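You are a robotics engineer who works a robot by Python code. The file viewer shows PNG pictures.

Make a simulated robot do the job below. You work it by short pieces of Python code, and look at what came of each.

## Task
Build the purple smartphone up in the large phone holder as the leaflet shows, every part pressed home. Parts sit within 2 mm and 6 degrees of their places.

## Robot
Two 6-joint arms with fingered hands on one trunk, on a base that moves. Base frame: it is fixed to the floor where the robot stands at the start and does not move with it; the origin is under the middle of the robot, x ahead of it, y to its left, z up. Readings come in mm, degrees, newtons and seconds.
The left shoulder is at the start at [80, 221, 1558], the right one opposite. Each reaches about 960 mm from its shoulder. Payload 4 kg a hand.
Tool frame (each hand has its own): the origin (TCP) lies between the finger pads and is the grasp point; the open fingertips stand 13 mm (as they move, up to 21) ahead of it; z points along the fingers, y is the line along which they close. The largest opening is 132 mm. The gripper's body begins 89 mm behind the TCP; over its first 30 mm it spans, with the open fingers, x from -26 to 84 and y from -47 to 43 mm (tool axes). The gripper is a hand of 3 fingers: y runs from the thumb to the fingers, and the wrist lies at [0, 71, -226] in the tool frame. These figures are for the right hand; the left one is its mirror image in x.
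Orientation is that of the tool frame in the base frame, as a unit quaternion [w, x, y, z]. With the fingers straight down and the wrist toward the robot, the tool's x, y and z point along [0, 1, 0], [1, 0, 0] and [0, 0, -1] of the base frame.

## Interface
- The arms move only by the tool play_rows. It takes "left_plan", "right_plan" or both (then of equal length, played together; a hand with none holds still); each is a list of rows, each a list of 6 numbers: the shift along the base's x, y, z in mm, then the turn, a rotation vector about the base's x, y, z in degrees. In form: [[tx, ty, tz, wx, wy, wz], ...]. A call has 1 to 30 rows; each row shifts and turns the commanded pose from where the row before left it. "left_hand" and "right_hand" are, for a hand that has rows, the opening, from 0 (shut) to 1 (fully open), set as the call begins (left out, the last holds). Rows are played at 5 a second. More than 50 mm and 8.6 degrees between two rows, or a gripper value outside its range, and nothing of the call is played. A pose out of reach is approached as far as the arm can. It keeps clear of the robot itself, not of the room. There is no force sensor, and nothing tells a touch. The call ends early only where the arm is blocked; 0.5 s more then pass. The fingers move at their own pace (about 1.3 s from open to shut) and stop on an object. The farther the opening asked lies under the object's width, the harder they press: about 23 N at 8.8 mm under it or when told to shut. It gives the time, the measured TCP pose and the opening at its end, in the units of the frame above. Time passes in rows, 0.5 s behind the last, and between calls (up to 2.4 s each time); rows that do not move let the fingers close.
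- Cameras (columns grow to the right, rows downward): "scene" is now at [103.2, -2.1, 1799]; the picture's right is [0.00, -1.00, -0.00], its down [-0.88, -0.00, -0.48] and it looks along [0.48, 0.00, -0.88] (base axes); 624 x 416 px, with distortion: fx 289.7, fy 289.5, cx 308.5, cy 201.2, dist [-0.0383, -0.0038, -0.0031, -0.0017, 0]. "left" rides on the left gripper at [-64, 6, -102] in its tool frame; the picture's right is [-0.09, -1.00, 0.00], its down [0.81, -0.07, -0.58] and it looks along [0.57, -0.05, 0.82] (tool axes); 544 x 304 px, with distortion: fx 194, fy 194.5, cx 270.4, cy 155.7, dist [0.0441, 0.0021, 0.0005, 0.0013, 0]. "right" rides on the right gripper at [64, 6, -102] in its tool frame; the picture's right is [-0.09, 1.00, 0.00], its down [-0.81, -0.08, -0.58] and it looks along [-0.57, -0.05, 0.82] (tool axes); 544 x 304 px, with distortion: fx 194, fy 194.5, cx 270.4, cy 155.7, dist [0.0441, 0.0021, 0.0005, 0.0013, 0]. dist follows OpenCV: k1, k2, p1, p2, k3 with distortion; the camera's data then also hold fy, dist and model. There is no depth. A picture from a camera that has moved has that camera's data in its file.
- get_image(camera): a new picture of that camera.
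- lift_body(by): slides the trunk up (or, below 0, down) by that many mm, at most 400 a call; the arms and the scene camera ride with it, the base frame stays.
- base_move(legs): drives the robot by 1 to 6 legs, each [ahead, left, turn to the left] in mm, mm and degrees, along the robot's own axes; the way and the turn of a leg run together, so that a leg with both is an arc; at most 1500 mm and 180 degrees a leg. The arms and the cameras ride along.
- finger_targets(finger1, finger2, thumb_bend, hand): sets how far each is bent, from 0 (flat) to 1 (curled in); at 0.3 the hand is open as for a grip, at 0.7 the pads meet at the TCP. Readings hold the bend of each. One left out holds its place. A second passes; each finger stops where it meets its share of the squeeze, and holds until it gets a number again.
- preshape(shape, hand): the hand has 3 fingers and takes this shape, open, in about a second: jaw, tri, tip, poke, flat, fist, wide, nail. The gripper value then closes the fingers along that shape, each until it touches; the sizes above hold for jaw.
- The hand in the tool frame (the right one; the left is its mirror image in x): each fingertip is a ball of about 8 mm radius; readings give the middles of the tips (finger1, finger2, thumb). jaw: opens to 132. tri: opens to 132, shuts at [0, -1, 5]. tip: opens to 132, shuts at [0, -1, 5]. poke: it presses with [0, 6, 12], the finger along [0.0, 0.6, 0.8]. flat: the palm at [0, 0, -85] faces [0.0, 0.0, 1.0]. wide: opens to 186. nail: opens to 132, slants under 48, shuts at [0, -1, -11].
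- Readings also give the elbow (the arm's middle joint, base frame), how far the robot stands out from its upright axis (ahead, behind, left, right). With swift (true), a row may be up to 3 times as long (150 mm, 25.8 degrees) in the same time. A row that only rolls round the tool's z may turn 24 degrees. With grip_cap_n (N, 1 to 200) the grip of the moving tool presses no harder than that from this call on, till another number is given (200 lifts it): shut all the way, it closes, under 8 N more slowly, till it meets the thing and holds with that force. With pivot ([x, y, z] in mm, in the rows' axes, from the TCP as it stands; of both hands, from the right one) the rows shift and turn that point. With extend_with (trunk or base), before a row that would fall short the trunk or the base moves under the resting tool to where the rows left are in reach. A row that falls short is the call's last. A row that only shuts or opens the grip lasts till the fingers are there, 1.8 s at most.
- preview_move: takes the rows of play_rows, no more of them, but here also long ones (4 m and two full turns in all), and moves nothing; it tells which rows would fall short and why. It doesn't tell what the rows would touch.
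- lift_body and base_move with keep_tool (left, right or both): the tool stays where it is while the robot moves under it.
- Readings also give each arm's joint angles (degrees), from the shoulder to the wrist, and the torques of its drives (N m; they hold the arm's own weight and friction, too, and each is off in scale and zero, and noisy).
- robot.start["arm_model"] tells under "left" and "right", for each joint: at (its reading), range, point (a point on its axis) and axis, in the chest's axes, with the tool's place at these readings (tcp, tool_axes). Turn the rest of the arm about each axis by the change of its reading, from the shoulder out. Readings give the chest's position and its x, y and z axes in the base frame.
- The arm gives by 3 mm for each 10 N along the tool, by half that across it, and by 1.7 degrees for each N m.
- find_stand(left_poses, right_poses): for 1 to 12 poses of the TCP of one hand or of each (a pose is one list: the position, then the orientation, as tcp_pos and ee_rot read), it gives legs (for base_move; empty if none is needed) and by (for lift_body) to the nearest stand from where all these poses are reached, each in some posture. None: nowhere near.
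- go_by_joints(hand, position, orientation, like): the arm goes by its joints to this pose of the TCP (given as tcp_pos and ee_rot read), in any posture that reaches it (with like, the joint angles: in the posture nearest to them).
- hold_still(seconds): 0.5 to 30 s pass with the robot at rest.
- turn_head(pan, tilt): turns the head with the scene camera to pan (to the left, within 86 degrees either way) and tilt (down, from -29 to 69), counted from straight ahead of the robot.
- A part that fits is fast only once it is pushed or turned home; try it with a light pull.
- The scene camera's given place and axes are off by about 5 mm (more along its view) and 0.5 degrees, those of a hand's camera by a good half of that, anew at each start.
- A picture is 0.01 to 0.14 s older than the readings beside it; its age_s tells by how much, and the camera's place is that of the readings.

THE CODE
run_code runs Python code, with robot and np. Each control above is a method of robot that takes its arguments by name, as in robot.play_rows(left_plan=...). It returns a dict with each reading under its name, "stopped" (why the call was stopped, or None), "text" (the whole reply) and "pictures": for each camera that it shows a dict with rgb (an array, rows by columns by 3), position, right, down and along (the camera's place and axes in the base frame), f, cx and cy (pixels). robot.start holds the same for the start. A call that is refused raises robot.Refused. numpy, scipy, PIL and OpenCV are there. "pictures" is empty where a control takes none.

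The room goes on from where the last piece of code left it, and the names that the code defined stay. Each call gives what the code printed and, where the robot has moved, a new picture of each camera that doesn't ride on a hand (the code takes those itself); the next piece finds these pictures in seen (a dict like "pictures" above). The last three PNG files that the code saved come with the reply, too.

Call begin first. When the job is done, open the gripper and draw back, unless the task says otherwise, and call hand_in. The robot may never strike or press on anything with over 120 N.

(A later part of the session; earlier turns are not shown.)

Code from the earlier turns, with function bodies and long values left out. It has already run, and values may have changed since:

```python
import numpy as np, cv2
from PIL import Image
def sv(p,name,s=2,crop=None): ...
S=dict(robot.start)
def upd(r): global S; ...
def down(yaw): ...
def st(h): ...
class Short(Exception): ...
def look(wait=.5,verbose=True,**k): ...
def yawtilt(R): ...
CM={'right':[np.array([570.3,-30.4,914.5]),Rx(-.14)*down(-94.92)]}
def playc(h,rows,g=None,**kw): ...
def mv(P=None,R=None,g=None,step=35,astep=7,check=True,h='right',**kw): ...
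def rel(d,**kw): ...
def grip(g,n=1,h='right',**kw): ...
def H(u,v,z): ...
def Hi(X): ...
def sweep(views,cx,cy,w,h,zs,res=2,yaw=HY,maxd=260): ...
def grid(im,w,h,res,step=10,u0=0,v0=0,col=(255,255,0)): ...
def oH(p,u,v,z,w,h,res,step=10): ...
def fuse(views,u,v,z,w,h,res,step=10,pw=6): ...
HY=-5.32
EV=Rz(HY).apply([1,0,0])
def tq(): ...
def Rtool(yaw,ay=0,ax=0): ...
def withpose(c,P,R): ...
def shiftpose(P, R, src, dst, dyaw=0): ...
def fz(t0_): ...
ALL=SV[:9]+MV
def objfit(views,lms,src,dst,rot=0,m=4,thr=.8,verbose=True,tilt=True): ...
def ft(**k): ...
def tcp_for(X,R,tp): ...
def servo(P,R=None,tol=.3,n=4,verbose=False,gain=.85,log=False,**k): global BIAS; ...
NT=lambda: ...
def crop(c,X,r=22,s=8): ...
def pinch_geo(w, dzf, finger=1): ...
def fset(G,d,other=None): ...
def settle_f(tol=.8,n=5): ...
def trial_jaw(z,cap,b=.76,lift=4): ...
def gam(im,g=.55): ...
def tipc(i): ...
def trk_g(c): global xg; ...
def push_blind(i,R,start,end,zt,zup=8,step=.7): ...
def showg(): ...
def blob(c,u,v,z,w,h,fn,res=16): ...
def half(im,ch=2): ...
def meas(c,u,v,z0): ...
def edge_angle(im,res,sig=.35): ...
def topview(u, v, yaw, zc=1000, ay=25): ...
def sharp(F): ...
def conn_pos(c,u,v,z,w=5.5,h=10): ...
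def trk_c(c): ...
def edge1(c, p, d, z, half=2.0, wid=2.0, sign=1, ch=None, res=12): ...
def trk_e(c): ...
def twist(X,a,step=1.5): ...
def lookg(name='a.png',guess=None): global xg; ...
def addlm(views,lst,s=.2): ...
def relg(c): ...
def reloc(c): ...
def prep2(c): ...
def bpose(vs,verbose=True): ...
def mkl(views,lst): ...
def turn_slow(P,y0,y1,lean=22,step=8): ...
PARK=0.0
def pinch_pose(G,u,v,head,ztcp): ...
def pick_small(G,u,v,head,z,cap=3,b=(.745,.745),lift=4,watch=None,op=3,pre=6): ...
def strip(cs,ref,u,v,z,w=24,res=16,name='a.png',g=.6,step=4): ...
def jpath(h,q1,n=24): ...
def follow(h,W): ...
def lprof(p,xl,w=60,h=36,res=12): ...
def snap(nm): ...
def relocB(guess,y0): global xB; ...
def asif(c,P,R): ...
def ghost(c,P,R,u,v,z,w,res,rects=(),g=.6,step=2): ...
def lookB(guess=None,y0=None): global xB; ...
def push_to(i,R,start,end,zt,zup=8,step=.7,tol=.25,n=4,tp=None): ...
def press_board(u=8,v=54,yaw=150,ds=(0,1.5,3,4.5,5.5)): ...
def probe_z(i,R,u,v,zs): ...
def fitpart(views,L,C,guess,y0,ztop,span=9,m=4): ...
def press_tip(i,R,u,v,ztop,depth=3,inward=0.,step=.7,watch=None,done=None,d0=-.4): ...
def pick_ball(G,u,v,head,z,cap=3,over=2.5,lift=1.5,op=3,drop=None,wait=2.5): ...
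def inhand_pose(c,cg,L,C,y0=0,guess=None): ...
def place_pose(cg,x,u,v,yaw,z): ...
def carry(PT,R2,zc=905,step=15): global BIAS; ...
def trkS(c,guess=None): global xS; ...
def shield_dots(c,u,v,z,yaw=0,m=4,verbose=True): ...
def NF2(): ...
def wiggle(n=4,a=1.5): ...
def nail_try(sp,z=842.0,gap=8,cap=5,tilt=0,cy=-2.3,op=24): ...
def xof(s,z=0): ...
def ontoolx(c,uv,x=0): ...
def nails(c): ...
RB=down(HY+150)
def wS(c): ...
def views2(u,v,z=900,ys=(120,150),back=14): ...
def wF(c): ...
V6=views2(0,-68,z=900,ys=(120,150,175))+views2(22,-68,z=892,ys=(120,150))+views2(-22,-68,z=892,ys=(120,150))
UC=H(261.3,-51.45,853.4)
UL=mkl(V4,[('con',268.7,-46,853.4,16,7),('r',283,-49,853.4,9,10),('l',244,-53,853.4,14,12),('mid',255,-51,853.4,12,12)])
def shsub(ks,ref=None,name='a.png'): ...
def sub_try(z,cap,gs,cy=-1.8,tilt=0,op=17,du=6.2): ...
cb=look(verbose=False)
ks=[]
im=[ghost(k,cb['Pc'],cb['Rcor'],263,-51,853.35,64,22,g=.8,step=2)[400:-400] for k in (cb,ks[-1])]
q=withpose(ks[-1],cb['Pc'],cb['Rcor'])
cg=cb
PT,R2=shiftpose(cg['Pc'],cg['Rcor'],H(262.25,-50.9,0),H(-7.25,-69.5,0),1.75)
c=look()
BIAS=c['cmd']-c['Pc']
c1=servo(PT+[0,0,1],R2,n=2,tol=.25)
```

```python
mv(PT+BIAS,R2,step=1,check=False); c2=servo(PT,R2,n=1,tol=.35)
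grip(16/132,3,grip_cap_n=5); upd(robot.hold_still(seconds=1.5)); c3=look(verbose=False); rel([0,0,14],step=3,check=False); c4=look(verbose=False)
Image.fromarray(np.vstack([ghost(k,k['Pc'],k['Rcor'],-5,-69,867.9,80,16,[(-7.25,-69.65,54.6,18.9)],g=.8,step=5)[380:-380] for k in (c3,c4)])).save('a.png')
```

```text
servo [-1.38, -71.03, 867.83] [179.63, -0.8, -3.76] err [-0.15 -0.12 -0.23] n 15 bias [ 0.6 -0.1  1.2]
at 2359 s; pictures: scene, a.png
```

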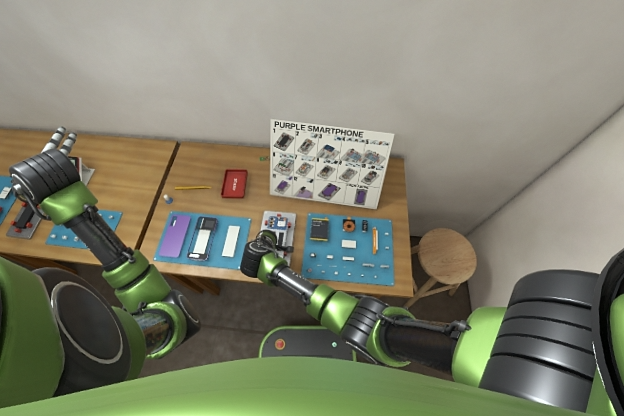

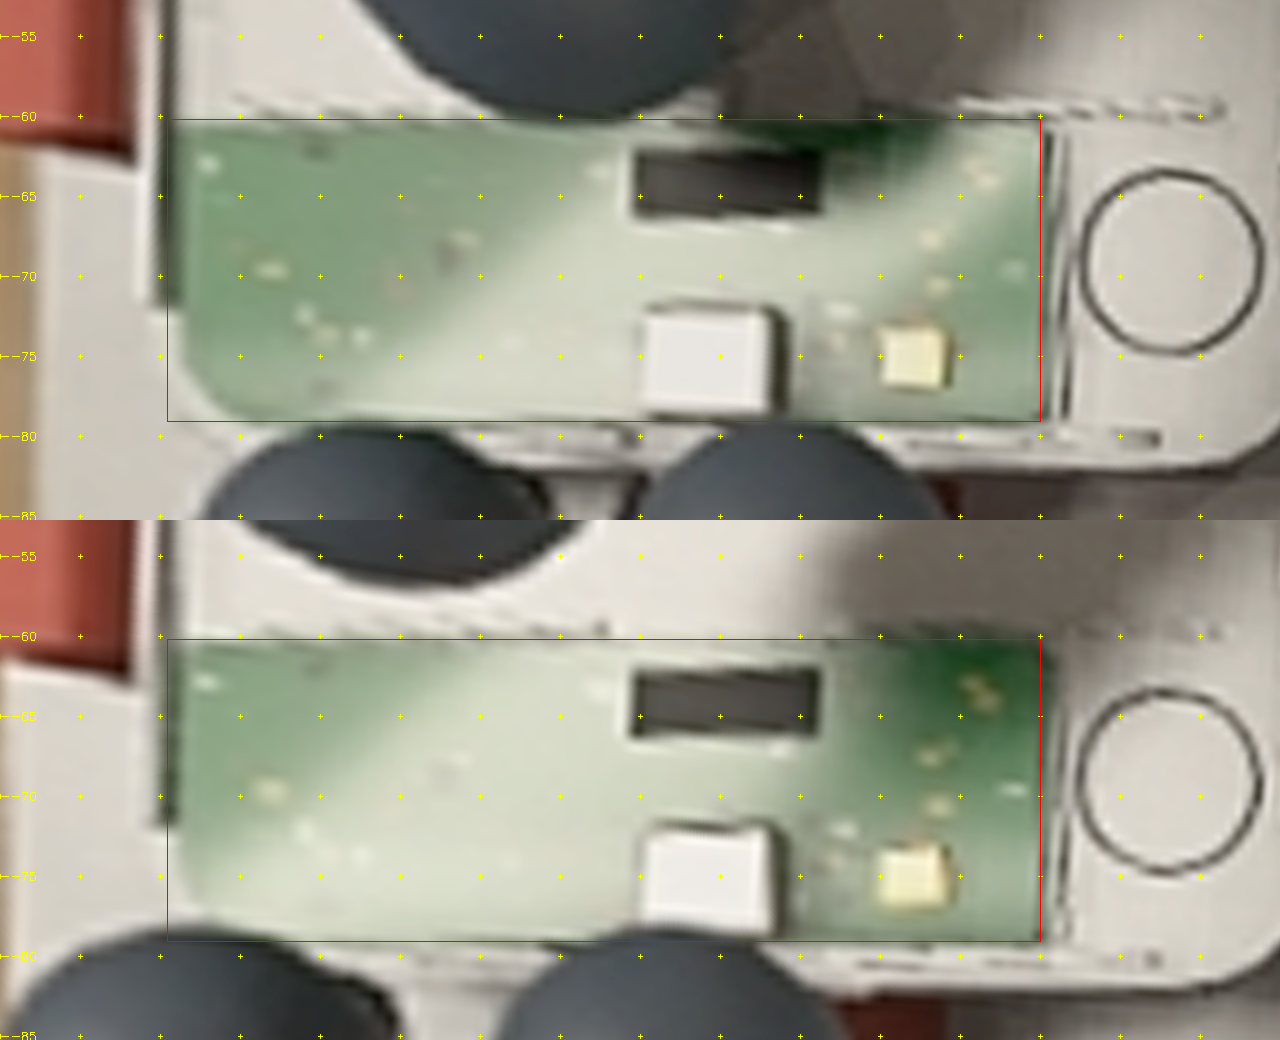

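```python
rel([0,0,16],step=6); playc('right',[[0.]*6],grip_cap_n=200); upd(robot.preshape(shape='jaw',hand='right')); grip(60/132,2); ft(finger1=.67,finger2=0,thumb_bend=.3); settle_f()
addlm(V6,[('ring',27.8,-69.0,866.9,13,13)])
def msub():
    V=views2(2,-68,z=895,ys=(125,150)); x=objfit(V,UL,UC,H(-7,-69.7,867.9),0,thr=.6,tilt=False); print([(c['nfid'],c['res'].get('ring')) for c in V]); return V,x
Vs0,x0=msub()
out=press_tip(0,RB,-12,-68.5,867.9,depth=2.0,step=.6)
Vs1,x1=msub()
```

```text
bend [0.67, 0.19, 0.3] tips [[12.2, 13.8, 5.3], [-12.2, 86.0, -3.0], [-0.3, -73.8, 3.6]] gap 73.1
objfit n 6 centre [ -6.98 -70.02 868.02] rot(u,v,z) [0.   0.   0.52] rms 0.09
[(24, 0.07), (19, 0.11)]
servo [-15.68, -50.61, 883.53] [149.85, 0.26, 0.12] err [ 0.04 -0.19  0.37] n 19 bias [ 0.7 -0.3  0.8]
 d -0.4 [-0.04 -0.18  0.59] 19 F 0.9 [12.2, 13.8, 5.3] None
 d 0.2 [-0.16 -0.25  0.08] 19 F 0.8 [12.2, 13.8, 5.3] None
 d 0.8 [-0.1  -0.06 -0.53] 19 F 0.9 [12.2, 13.8, 5.3] None
 d 1.4 [-0.3  -0.36 -0.27] 19 F 0.7 [12.2, 13.8, 5.3] None
 d 2.0 [-0.21 -0.18 -0.05] 19 F 2.9 [12.2, 13.8, 5.3] None
objfit n 6 centre [ -7.15 -69.97 867.84] rot(u,v,z) [ 0.   -0.    0.45] rms 0.08
[(23, 0.07), (18, 0.08)]
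at 2381 s; pictures: scene
```

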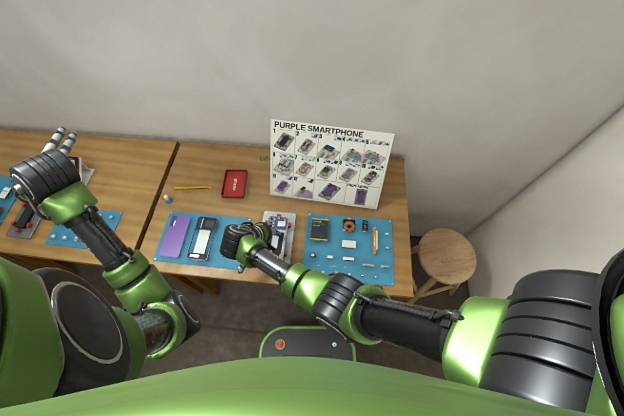

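```python
mv(H(-10,-40,915)+BIAS,HY+180); ft(finger1=.48,finger2=.48,thumb_bend=.1); settle_f(); print(S['right_fingertips'])
def press2(u,v,ztop,yaw=180,ds=(-.5,.5,1.5,2.5,3.5),fs=(0,1),watch=None,R=None,low=8.6):
    playc('right',[[0.]*6],grip_cap_n=200); T=np.array(S['right_fingertips'],float); tp=T[list(fs)].mean(0); tp[0]=np.mean([(12,-12,0)[i] for i in fs])
    R=down(HY+yaw) if R is None else R; P=tcp_for(H(u,v,ztop+low),R,tp); mv(P+BIAS+[0,0,8],R); servo(P+[0,0,8],R,n=1); mv(P+BIAS+[0,0,2],R,step=3,check=False); c=servo(P+[0,0,2],R,n=2); t0_=tq(); out=[c]; b=.5*(CM['right'][0]-c['Pc'])+.5*BIAS
    for d in ds:
        mv(P+b-[0,0,d],step=1.3,check=False); c=look(verbose=False,wait=0,sp=2.5); out.append(c); e=Hi(c['Pc'])-Hi(P); T1=np.array(S['right_fingertips'])
        print(' d %.1f'%d,e.round(2),c['nfid'],'F',round(fz(t0_),1),[T1[i].tolist() for i in fs],'' if watch is None else watch(c))
        if np.abs(T1-T)[list(fs),1].max()>2.8 or np.hypot(*e[:2])>2.2: print('slip'); break
    mv(P+b+[0,0,10],step=3,check=False); return out
out=press2(-12,-66,867.9)
rel([0,0,12]); ft(finger1=.67,finger2=0,thumb_bend=.3); settle_f(); Vs2,x2=msub()
Image.fromarray(np.hstack([gam(crop(k,H(-10,-67,868),50,6),.7) for k in (out[0],out[-1])])).save('a.png')
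```

```text
bend [0.49, 0.21, 0.06] tips [[12.6, 43.3, 5.3], [-11.5, 81.1, 2.1], [0.2, -95.7, -7.0]] gap 124.2
[[13.0, 43.6, 4.7], [-11.5, 81.1, 2.1], [0.2, -95.7, -7.0]]
servo [-12.39, -4.15, 887.96] [179.91, -0.06, 0.04] err [ 0.46 -0.43 -0.06] n 21 bias [ 0.2 -1.1  2. ]
servo [-12.01, -3.58, 882.12] [179.9, -0.08, 0.07] err [-0.07 -0.01 -0.22] n 20 bias [ 0.6 -0.5  0.9]
 d -0.5 [0.05 0.02 0.74] 21 F 0.7 [[13.0, 43.6, 4.7], [-11.5, 81.1, 2.1]] 
 d 0.5 [0.03 0.29 0.61] 21 F 0.8 [[11.9, 45.0, 4.5], [-11.5, 81.1, 2.1]] 
 d 1.5 [-0.12  0.75  0.79] 19 F 4.6 [[12.1, 44.8, 6.0], [-11.5, 81.1, 2.1]] 
 d 2.5 [-0.11  0.13 -0.73] 20 F 6.2 [[12.3, 45.2, 5.4], [-12.3, 82.5, 3.1]] 
 d 3.5 [-0.1   0.35 -0.97] 19 F 4.1 [[12.3, 44.6, 3.8], [-12.3, 82.5, 3.1]] 
bend [0.67, 0.08, 0.28] tips [[11.5, 13.7, 4.8], [-11.6, 94.0, -4.5], [-0.6, -75.9, 3.8]] gap 74.1
objfit n 6 centre [ -7.15 -69.97 868.06] rot(u,v,z) [0.   0.   0.26] rms 0.06
[(25, 0.11), (19, 0.1)]
at 2404 s; pictures: scene, a.png
```

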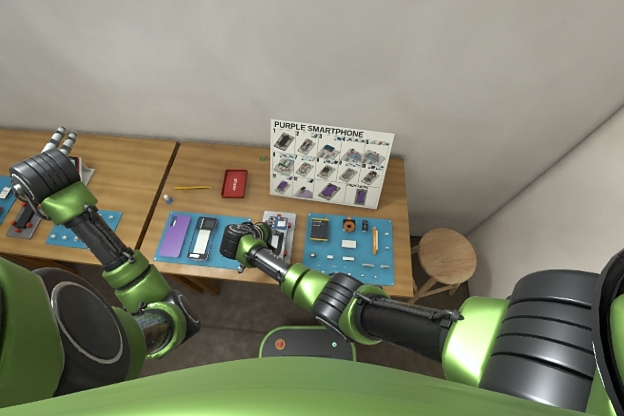

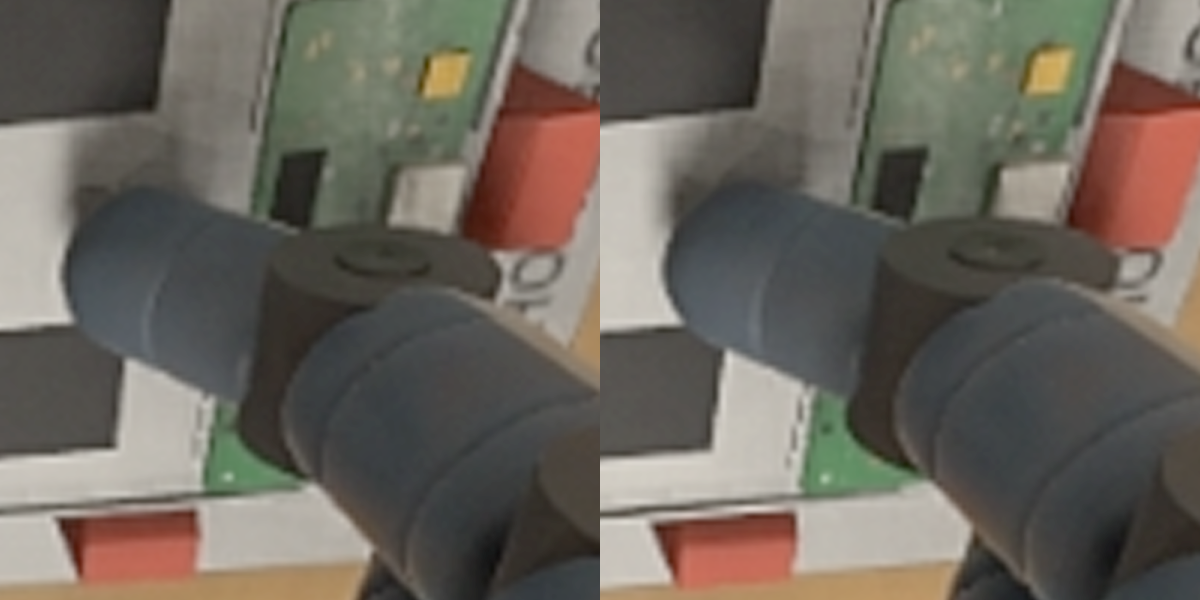

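```python
def fgo(f1,f2,th,n=4):
    for i in range(n):
        upd(robot.finger_targets(hand='right',finger1=f1,finger2=f2,thumb_bend=th)); settle_f(); b=np.array(S['right_bend'])
        if np.abs(b-[f1,f2,th]).max()<.035: break
    else: raise Short('fingers did not get there %s'%b)
    print('fingers',S['right_bend'],S['right_fingertips'])
mv(H(-10,-40,915)+BIAS,HY+150); fgo(.52,0.,.2)
out=press2(-12,-68,867.9,yaw=150,fs=(0,),ds=(-.5,.5,1.5,2.5,3.3))
rel([0,0,14]); fgo(.67,0,.3); Vs2,x2=msub()
Image.fromarray(np.hstack([gam(crop(k,H(-10,-67,868),50,6),.7) for k in (out[0],out[-1])])).save('a.png')
```

```text
fingers [0.52, 0.0, 0.19] [[11.9, 37.0, 4.8], [-12.4, 102.8, -13.1], [-0.1, -85.2, -0.8]]
servo [-3.84, -29.89, 888.66] [150.07, -0.4, -0.08] err [-0.06  0.05  0.64] n 22 bias [ 0.7 -0.4  1.2]
servo [-4.05, -29.92, 883.36] [150.09, 0.06, -0.02] err [-0.05 -0.15 -0.06] n 20 bias [ 0.7 -0.5  1.2]
 d -0.5 [-0.3   0.57  0.58] 21 F 2.4 [[11.1, 37.8, 4.7]] 
 d 0.5 [-0.28  1.    0.55] 20 F 2.2 [[11.1, 37.8, 4.7]] 
 d 1.5 [-0.57  0.73 -0.06] 21 F 4.1 [[12.2, 36.9, 5.0]] 
 d 2.5 [-0.46  1.14  0.04] 21 F 6.3 [[11.4, 37.6, 5.2]] 
 d 3.3 [-0.72  0.8   0.35] 21 F 8.6 [[12.2, 37.2, 6.7]] 
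fingers [0.67, 0.0, 0.27] [[12.2, 13.3, 6.4], [-12.4, 102.8, -13.1], [-0.8, -76.1, 3.3]]
objfit n 6 centre [ -7.12 -70.02 867.86] rot(u,v,z) [ 0.  -0.   0.6] rms 0.11
[(22, 0.06), (19, 0.12)]
at 2421 s; pictures: scene, a.png
```

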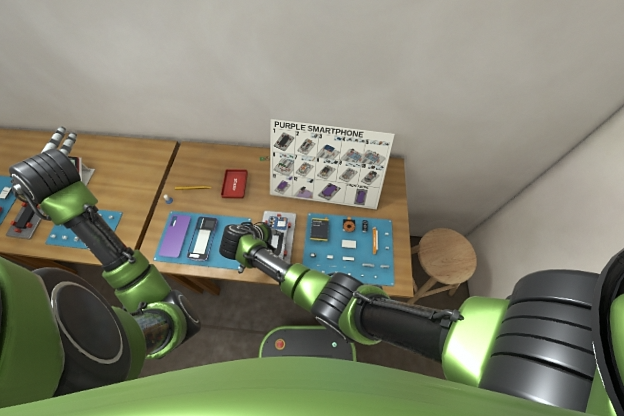

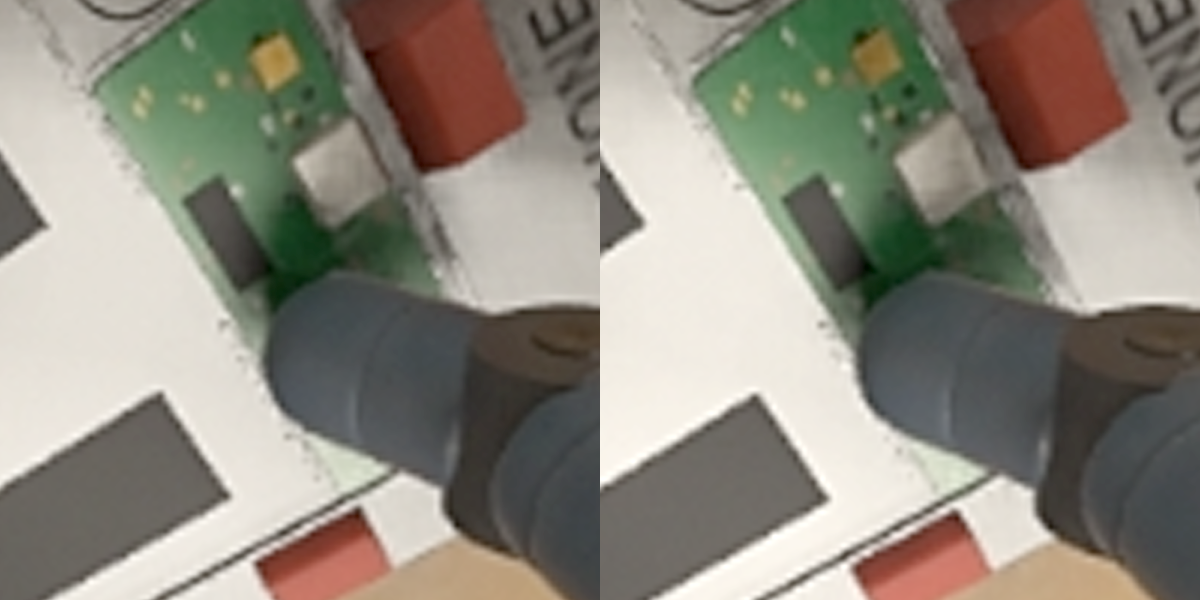

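```python
addlm(Vs2,[('subR',14.5,-68,867.9,9,12),('subC',0.3,-64.3,867.9,15,6),('subL',-24,-71,867.9,14,12)])
mv(H(20,-60,915)); G=pinch_geo(10,0.3,finger=1); print(G); fset(G,5,PARK); settle_f(); fset(G,5,PARK)
mv(H(130,-100,905),HY+140,step=35); settle_f(); V4=[]
for y in (115,175,150):
    try:
        R=down(HY+y); mv(tcp_for(H(133,-105,880),R,[14,0,0])+BIAS,R); V4.append(look(verbose=False)); print(V4[-1]['nfid'],(V4[-1]['cmd']-V4[-1]['Pc']).round(2))
    except Short as e: print(e)
BIAS=V4[-1]['cmd']-V4[-1]['Pc']; VB=V4+ALL; st('right')
print('top',sweep(VB,*H(135.1,-104.9,0)[:2],9,9,np.arange(853,859,.2),res=4),'conn',sweep(VB,*H(125.5,-104.9,0)[:2],5,6,np.arange(851,857,.2),res=4))
Image.fromarray(np.hstack([grid(gam(oH(c,132,-105,855.3,24,24,21,0),.7),24,24,21,2,132,-105) for c in V4])).save('a.png'); sv(V4[-1],'b.png',2)
Image.fromarray(np.hstack([grid(gam(fuse(V6,27.8,-69,z,18,18,30,0),1),18,18,30,2,27.8,-69) for z in (866.9,867.7)])).save('c.png'); print('ring',sweep(V6,*H(27.8,-69,0)[:2],13,13,np.arange(865,869,.2),res=4))
```

```text
{'skew': np.float64(26.493535196229292), 'yF': np.float64(11.53753941209079), 'yT': np.float64(-12.53753941209079), 'cen': array([ 6.20325135, -0.09222565]), 'f': 1}
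bend [0.64, 0.0, 0.64] tips [[11.9, 18.1, 5.9], [-12.4, 102.8, -13.1], [0.0, -20.3, 5.4]] gap 24.5
bend [0.64, 0.0, 0.64] tips [[11.9, 18.1, 5.9], [-12.4, 102.8, -13.1], [0.3, -18.4, 4.0]] gap 23.4
10 [ 0.5  -0.16  1.45]
16 [ 0.44 -0.03  1.02]
16 [ 1.56 -0.07  1.87]
right t 2433.4 [ 510.2 -146.9  880.2] rv [  0.5   0.1 144.9] gap 23.4 J [-48.6, -2.3, 0.0, 81.3, -40.6, -77.6, -87.6] chestz 1586.2
top (np.float64(855.4000000000005), 8, 0.97) conn (np.float64(854.4000000000008), 8, 0.95)
ring (np.float64(867.2000000000005), 6, 0.96)
at 2433 s; pictures: scene, a.png, b.png, c.png
```

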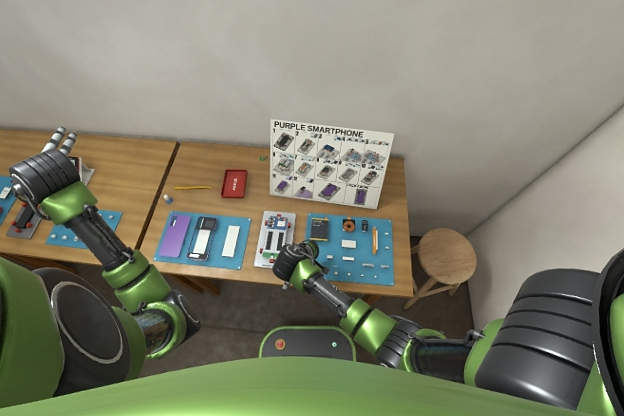

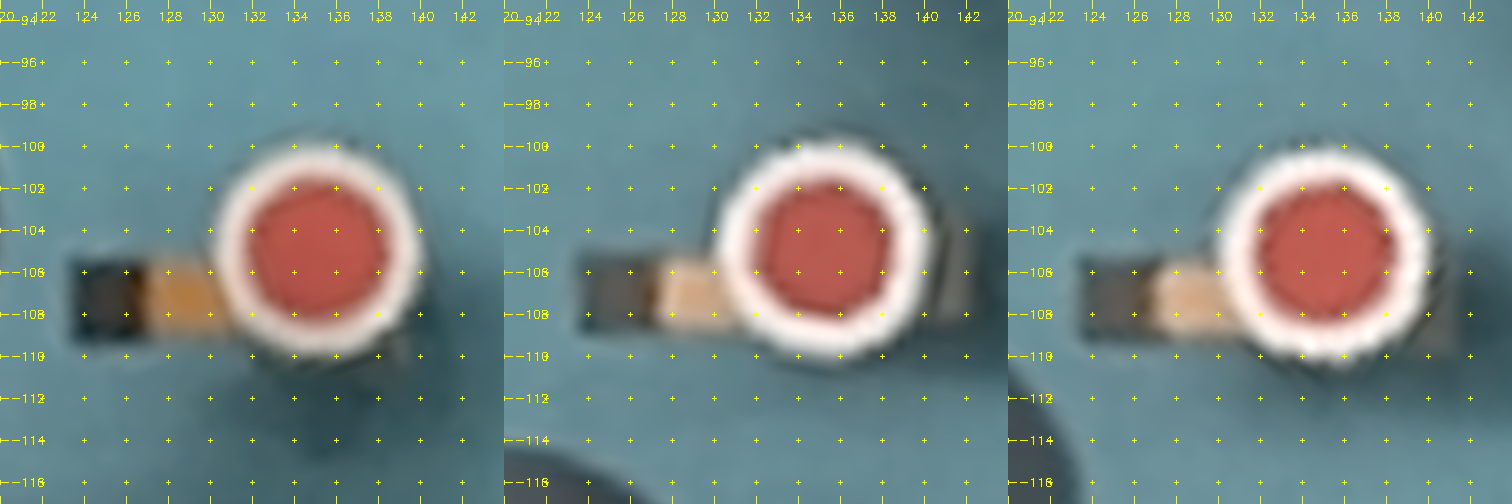

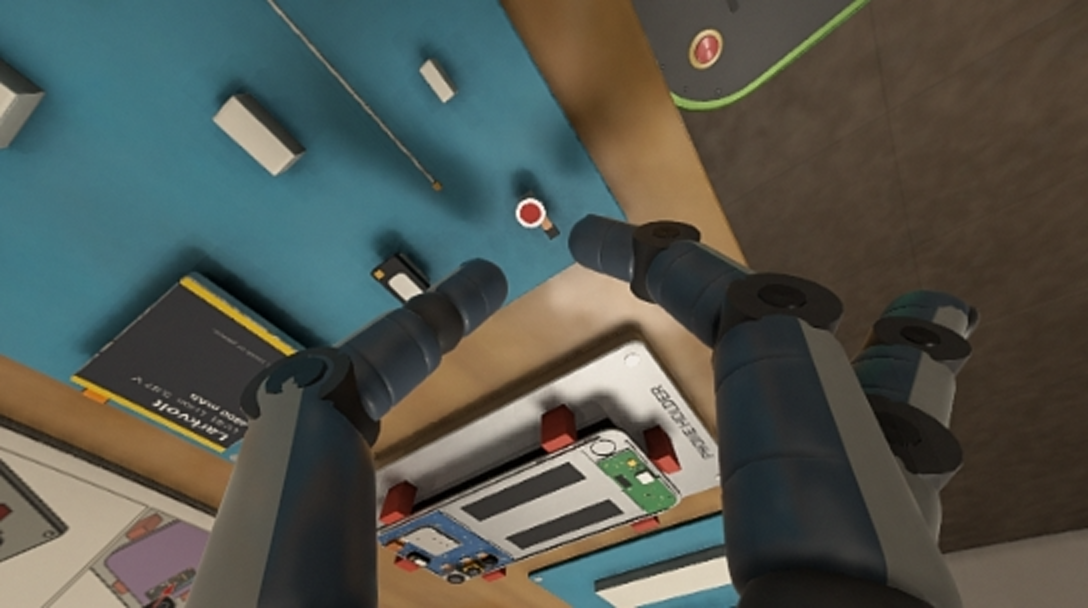

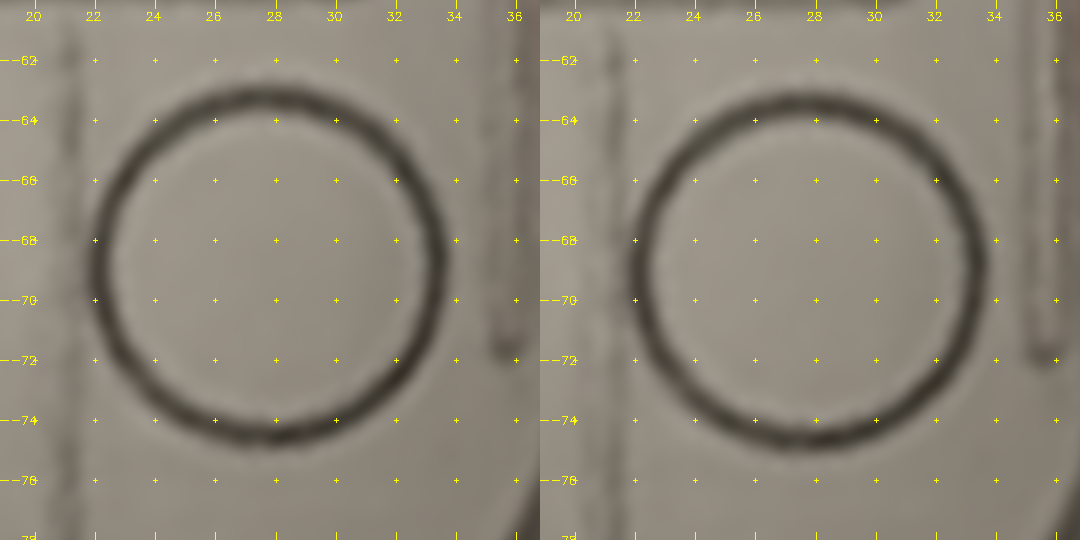

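```python
MC=H(135.1,-104.85,855.4); ML=mkl(V4,[('b',135.1,-104.85,855.4,11,11),('t',127,-107.1,854.6,9,6)])
T6=pick_ball(G,135.1,-104.85,180,859.6,cap=2,drop='vib',over=2.2); cs=[T6[0],T6[1],T6[3]]
rel([0,0,3],step=1.5,check=False); cs.append(look(verbose=False))
strip(cs,T6[1],132,-105,855.3,24,15,step=2,g=.8)
for k in cs[1:]: inhand_pose(k,T6[1],ML,MC)
```

```text
bend [0.66, 0.0, 0.66] tips [[12.4, 15.3, 4.8], [-12.4, 102.8, -13.1], [0.1, -16.1, 4.3]] gap 17.7
servo [129.6, -102.19, 873.15] [153.52, -0.17, -0.08] err [0.04 0.09 0.45] n 14 bias [ 1.6 -0.1  1.4]
servo [129.46, -101.83, 862.93] [153.5, -0.23, 0.48] err [-0.34 -0.01 -0.33] n 16 bias [0.7 0.2 1. ]
servo [129.43, -102.11, 859.89] [153.5, 0.21, 0.01] err [-0.06 -0.08 -0.29] n 16 bias [ 0.7 -0.   1.4]
bend [0.67, 0.02, 0.67] tips [[11.9, 12.9, 5.2], [-11.8, 100.2, -9.7], [0.0, -13.1, 4.2]] gap 12.8
P [ 129.51 -102.17  859.6 ] [[129.43, -102.11, 859.89], [129.45, -102.17, 859.95], [129.53, -102.28, 861.37], [129.56, -102.26, 861.56]] [[11.9, 10.2, 5.7], [-12.2, 92.8, -4.4], [-0.4, -12.5, 4.7]] [[11.9, 10.2, 5.7], [-12.2, 92.8, -4.4], [-0.4, -12.5, 4.7]]
objfit n 2 centre [ 135.85 -104.9   856.61] rot(u,v,z) [-0.32  0.8   6.64] rms 0.03
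objfit n 2 centre [ 135.96 -105.05  856.66] rot(u,v,z) [-0.34  0.85  7.11] rms 0.04
objfit n 2 centre [ 136.02 -105.07  856.76] rot(u,v,z) [-0.37  0.92  7.19] rms 0.04
at 2452 s; pictures: scene, a.png
```

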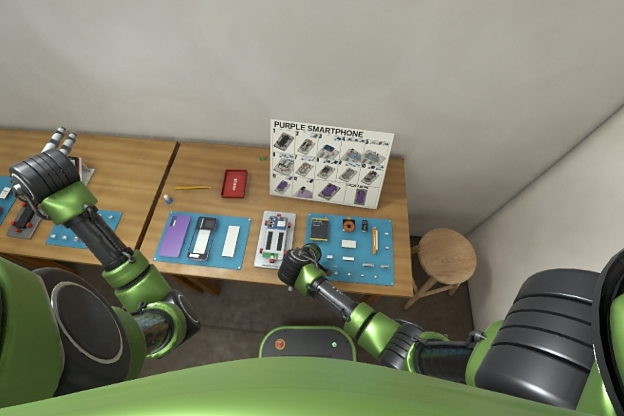

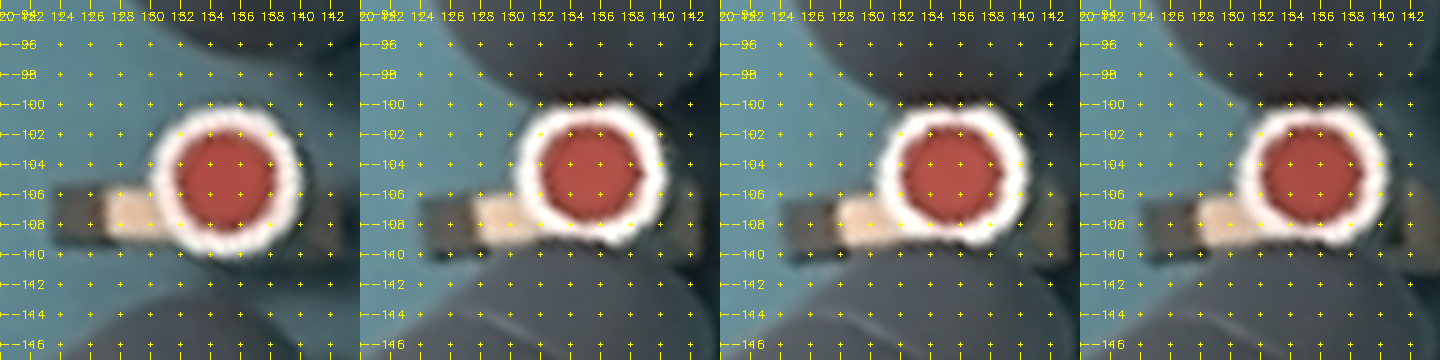

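```python
cg=T6[1]; x=xof([135.45,-104.75,7.2])
PT,R2=place_pose(cg,x,27.8,-68.95,0,881.5); print(Hi(PT),yawtilt(R2)-[HY,0,0])
mv(np.r_[CM['right'][0][:2],888],step=8); mv(np.r_[PT[:2],888]+BIAS,R2,step=22,astep=3); c0=servo(PT+[0,0,6.5],R2,n=1); x0=inhand_pose(c0,cg,ML,MC,7)
mv(PT+BIAS,R2,step=2,check=False); c2=servo(PT,R2,n=1,tol=.35); x0=inhand_pose(c2,cg,ML,MC,7); print(S['right_fingertips'])
strip([cs[-1],c0,c2],cg,132,-105,855.3,24,18,step=2,g=.8)
Image.fromarray(ghost(c2,c2['Pc'],c2['Rcor'],25,-69,c2['Pc'][2]-4.6,30,20,[(27.8,-68.95,10,10)],g=.9)).save('b.png')
```

```text
[ 22.17457944 -65.64268168 881.5       ] [146.29417845   0.           0.        ]
servo [22.55, -66.39, 888.08] [146.1, -0.06, 0.2] err [ 0.78  0.31 -0.08] n 13 bias [0.8 0.3 2.1]
objfit n 2 centre [ 135.21 -104.43  854.86] rot(u,v,z) [ 0.17 -0.48  6.77] rms 0.02
servo [21.46, -65.83, 881.85] [146.57, -0.08, -0.17] err [ 0.12 -0.73 -0.35] n 13 bias [ 1.1 -0.4  1. ]
objfit n 2 centre [ 135.03 -104.87  855.18] rot(u,v,z) [ 0.11 -0.38 11.79] rms 0.01
[[11.7, 10.0, 4.6], [-11.8, 92.5, -3.9], [0.2, -11.0, 3.7]]
at 2460 s; pictures: scene, a.png, b.png
```

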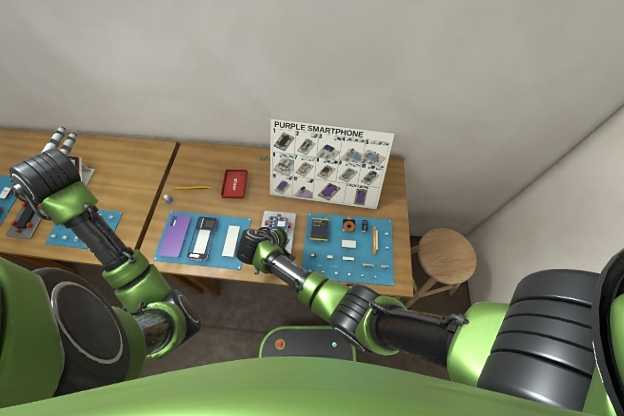

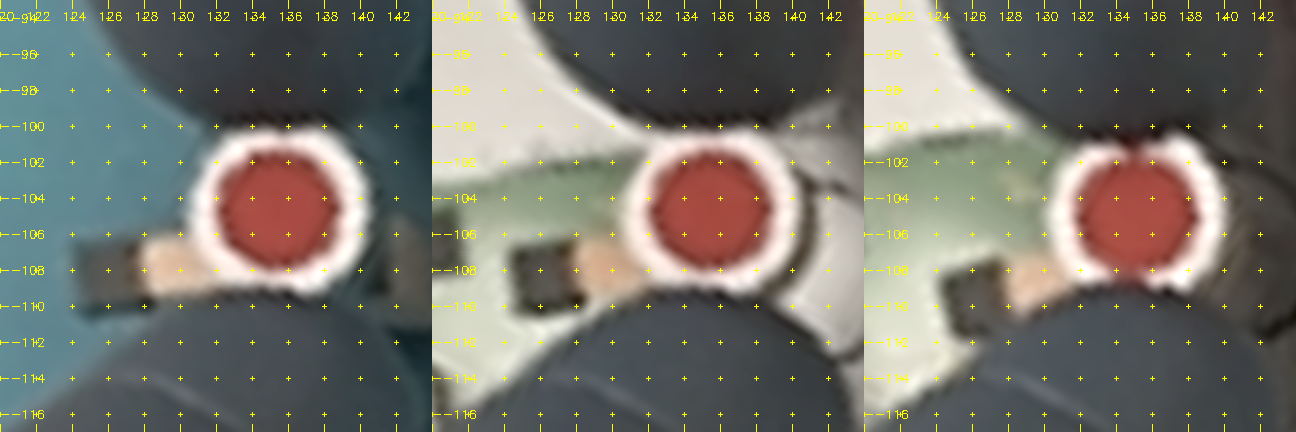

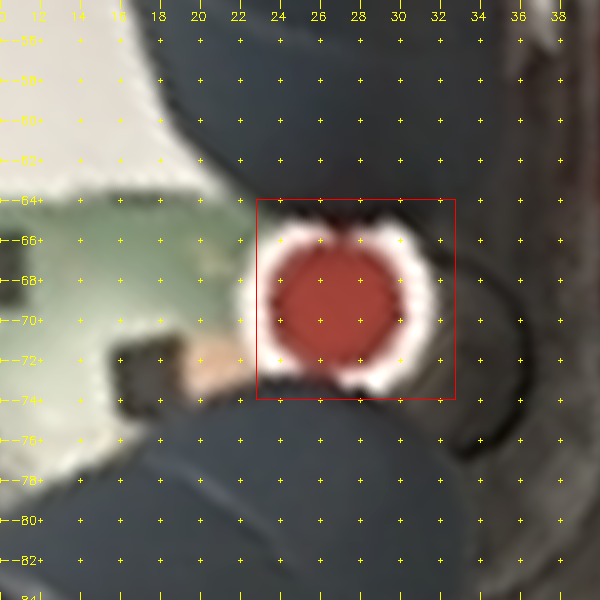

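```python
PT,R2=place_pose(cg,xof([135.1,-104.9,11.8]),27.8,-68.95,0,881.6)
mv(CM['right'][0]+(PT-c2['Pc'])*.9,(R2*c2['Rcor'].inv())*CM['right'][1],step=1.5,astep=2.5,check=False); c3=look(verbose=False); x0=inhand_pose(c3,cg,ML,MC,12); print(Hi(c3['Pc']).round(2),Hi(PT).round(2),yawtilt(c3['Rcor'])[0]-yawtilt(R2)[0])
Image.fromarray(ghost(c3,c3['Pc'],c3['Rcor'],25,-69,c3['Pc'][2]-4.6,30,20,[(27.8,-68.95,10,10)],g=.9)).save('b.png')
```

```text
objfit n 2 centre [ 134.87 -105.05  854.73] rot(u,v,z) [ 0.19 -0.46  9.72] rms 0.02
[ 23.05 -65.06 882.4 ] [ 22.83 -65.13 881.6 ] 0.18607635024028468
at 2461 s; pictures: scene, b.png
```

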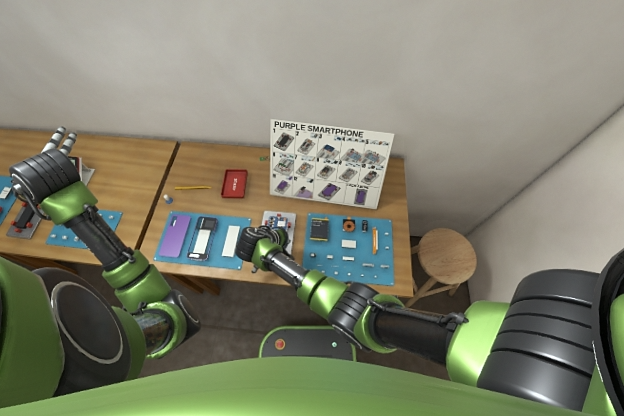

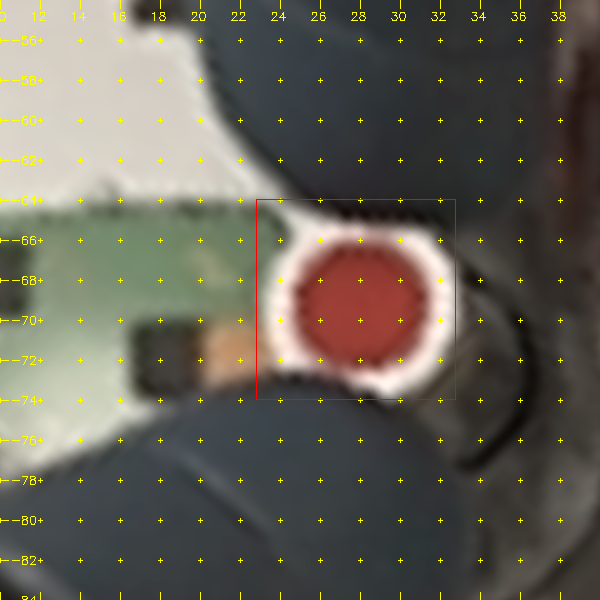

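```python
fset(G,1.5); settle_f(); c4=look(verbose=False); fset(G,4); settle_f(); playc('right',[[0.]*6],grip_cap_n=200); rel([0,0,20],step=4); fgo(.67,0,.3)
V5=views2(26,-69,z=896); xM=fitpart(V5,ML,MC,H(27.8,-69,870.0),0,870.0)
Image.fromarray(np.hstack([ghost(c,c['Pc'],c['Rcor'],25,-69,870.0,26,20,[(27.8,-68.95,10,10)],g=.9) for c in [c4]+V5])).save('a.png')
```

```text
bend [0.68, 0.11, 0.67] tips [[11.5, 12.1, 3.9], [-11.7, 91.3, -3.2], [0.6, -12.2, 2.7]] gap 11.5
bend [0.68, 0.11, 0.67] tips [[11.7, 11.7, 3.6], [-12.0, 92.8, -3.6], [0.6, -12.2, 2.7]] gap 11.9
fingers [0.67, 0.0, 0.3] [[11.5, 13.2, 5.7], [-11.7, 101.9, -12.5], [0.6, -74.6, 3.9]]
findobj 0.75 -9 [ 27.8 -69.2 870. ]
objfit n 4 centre [ 27.65 -68.98 869.55] rot(u,v,z) [ 0.   -0.   -7.32] rms 0.07
at 2473 s; pictures: scene, a.png
```

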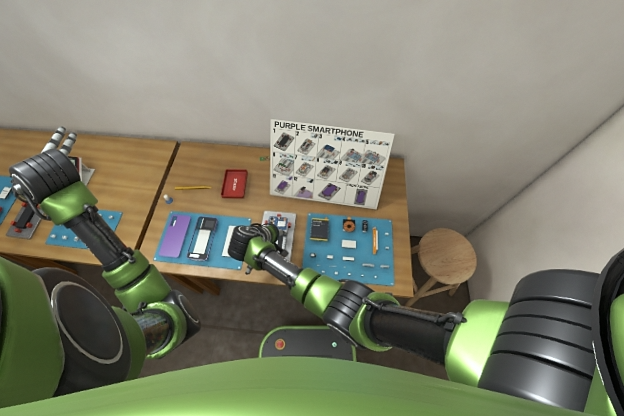

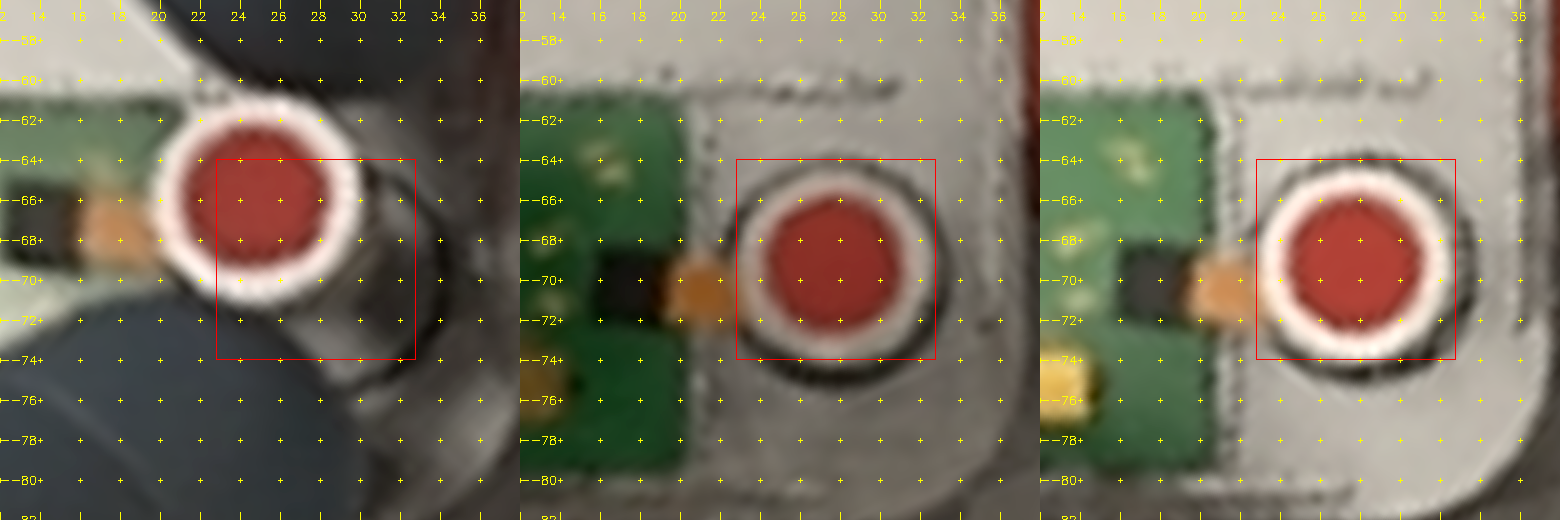

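```python
mv(H(15,-80,905)+BIAS,HY+180); upd(robot.preshape(shape='nail',hand='right')); grip(22/132,2,grip_cap_n=200); settle_f(); print(S['right_fingertips'])
R=Rtool(HY+180,0,-3); tp=NT(); tp[1]+=.7
def mot(c):
    x=objfit([c],{'b':ML['b']},MC,H(27.7,-69,869.85),-5,thr=.5,tilt=False,verbose=False)
    e=edge1(c,(17.8,-72.7),(0,1),868.95,half=1.6,wid=1.6,sign=-1); return None if x is None else Hi(x[:3])[:2].round(2),np.round(e,2)
P=tcp_for(H(14.3,-66.0,868.15),R,tp); mv(P+BIAS+[0,0,8],R); servo(P+[0,0,8],R,n=1); mv(P+BIAS+[0,0,1.5],R,step=2,check=False); c=servo(P+[0,0,1.5],R,n=2); mv(P+BIAS,R,step=.8,check=False); c=servo(P,R,n=1,tol=.25); print(mot(c)); ks=[c]
for i in range(3):
    mv(CM['right'][0]-EV*1.0,step=.5,check=False); c=look(verbose=False); ks.append(c); print(Hi(c['Pc']+c['Rcor'].apply(tp)).round(2),mot(c))
Image.fromarray(np.hstack([ghost(c,c['Pc'],c['Rcor'],22,-69,869.2,24,16,[(27.8,-68.95,10,10)],g=.7) for c in ks])).save('a.png')
```

```text
[[12.2, 19.5, -11.1], [-11.7, 19.0, -11.6], [0.5, -20.2, -12.5]]
servo [13.65, -84.06, 875.44] [180.35, 0.47, 3.03] err [-0.08 -0.64 -0.34] n 14 bias [ 1.1 -0.4  1.6]
servo [14.17, -83.63, 868.33] [180.36, 0.27, 2.81] err [-0.46 -0.09  0.27] n 12 bias [ 1.5 -0.5  1.7]
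servo [14.7, -84.64, 866.8] [179.85, 0.17, 2.86] err [0.59 0.35 0.3 ] n 13 bias [ 0.9 -0.2  1.8]
no match
(None, array([-72.05,  71.48]))
no match
[ 14.83 -67.39 867.85] (None, array([-72.13,  91.81]))
no match
[ 15.15 -68.7  868.11] (None, array([-72.88,  71.79]))
no match
[ 14.37 -68.79 867.92] (None, array([-72.72,  56.4 ]))
at 2491 s; pictures: scene, a.png
```

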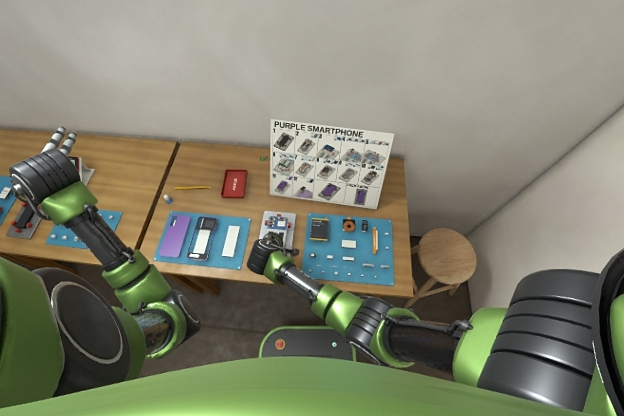

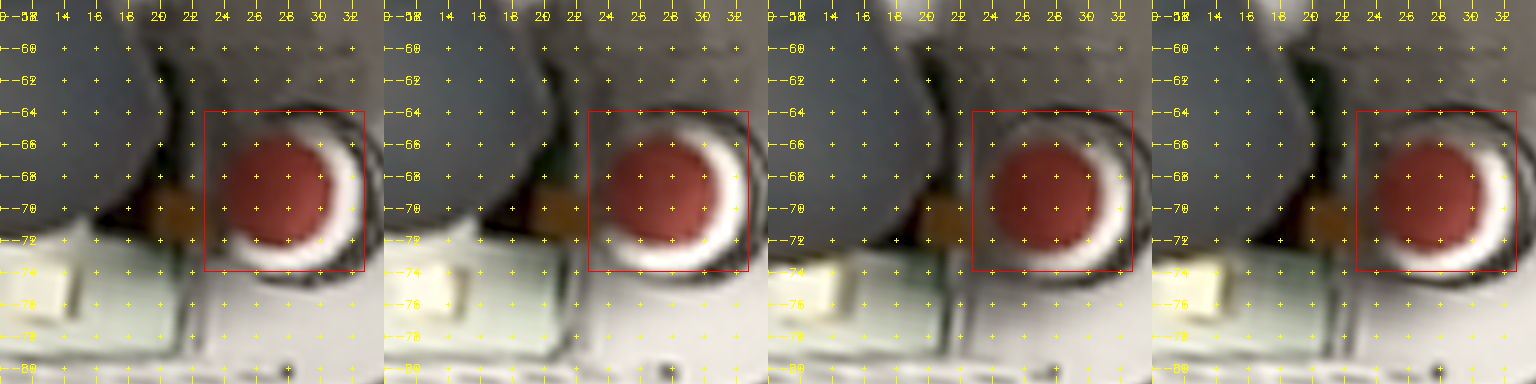

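```python
mv(CM['right'][0]-EV*.5+[0,0,.15],step=.5,check=False); c=look(verbose=False); print(Hi(c['Pc']+c['Rcor'].apply(tp)).round(2),mot(c))
mv(CM['right'][0]+EV*1.5+[0,0,.5],step=1,check=False); rel([0,0,22],step=4,check=False)
V5=views2(26,-69,z=888); xM=fitpart(V5,ML,MC,H(27.8,-69,870.0),0,870.0); x=objfit(V5,UL,UC,H(-7,-69.7,867.9),0,thr=.6,tilt=False)
Image.fromarray(np.hstack([ghost(c,c['Pc'],c['Rcor'],25,-69,869.5,26,20,[(27.8,-68.95,10,10)],g=.9) for c in V5])).save('a.png')
```

```text
no match
[ 14.56 -69.95 868.24] (None, array([-73.13,  30.84]))
findobj 0.79 -9 [ 27.7 -69.7 870. ]
objfit n 4 centre [ 27.63 -69.6  869.89] rot(u,v,z) [ 0.   -0.   -2.87] rms 0.06
objfit n 2 centre [ -8.22 -68.96 864.79] rot(u,v,z) [-0.    0.    0.85] rms 0.15
at 2499 s; pictures: scene, a.png
```

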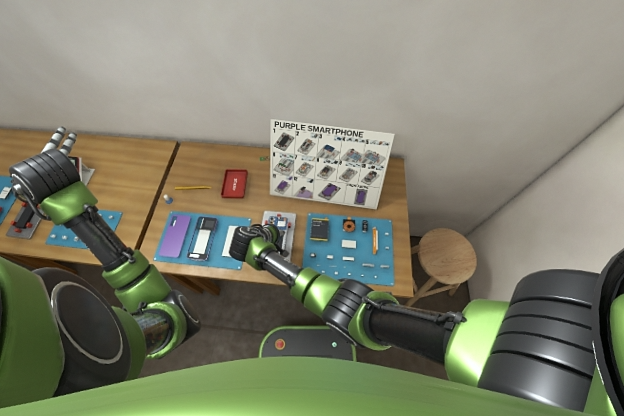

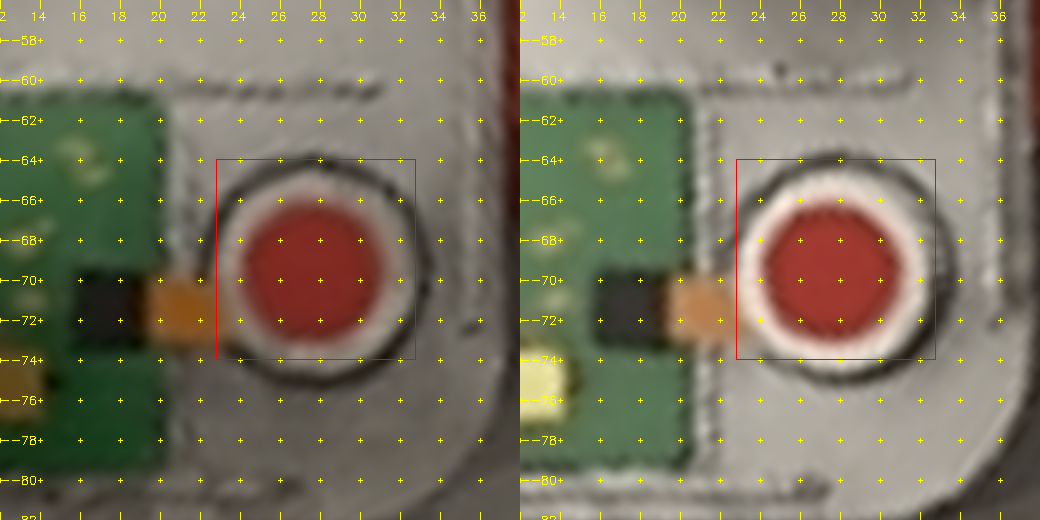

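```python
mv(H(20,-50,915)+BIAS,HY+150); upd(robot.preshape(shape='jaw',hand='right')); grip(70/132,2,grip_cap_n=200); fgo(.52,0.,.2)
out=press2(28.3,-68.0,869.85,yaw=150,fs=(0,),ds=(-.8,0,.7,1.4))
rel([0,0,14]); V5=views2(26,-69,z=896); xM=fitpart(V5,ML,MC,H(27.8,-69,870.0),0,870.0); Vs2,x2=msub()
Image.fromarray(np.hstack([ghost(c,c['Pc'],c['Rcor'],25,-69,869.5,26,20,[(27.8,-68.95,10,10)],g=.9) for c in V5])).save('a.png')
```

```text
fingers [0.52, 0.0, 0.21] [[12.2, 38.5, 4.8], [-12.2, 104.3, -13.0], [0.3, -85.8, -1.0]]
servo [36.89, -28.75, 890.97] [150.11, 0.08, -0.06] err [ 0.07 -0.27  0.28] n 22 bias [ 1.  -0.6  1.9]
servo [37.03, -28.88, 884.95] [150.1, 0.08, -0.07] err [ 0.21 -0.14  0.3 ] n 20 bias [ 1.3 -0.8  1.7]
 d -0.8 [-0.21  0.51  1.08] 22 F -0.9 [[12.2, 38.5, 4.8]] 
 d 0.0 [-0.18  0.78  0.37] 19 F 0.6 [[12.2, 38.5, 4.8]] 
 d 0.7 [-0.43  0.99  0.38] 20 F 4.2 [[12.2, 37.1, 5.0]] 
 d 1.4 [-0.26  1.38  0.11] 19 F 3.3 [[11.9, 38.4, 5.5]] 
findobj 0.71 -9 [ 27.6 -69.  870. ]
objfit n 4 centre [ 27.66 -68.86 869.78] rot(u,v,z) [ 0.   -0.   -2.84] rms 0.09
objfit n 4 centre [ -7.03 -70.13 868.79] rot(u,v,z) [-0.    0.   -0.13] rms 1.3
[(25, None), (18, None)]
at 2523 s; pictures: scene, a.png
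```

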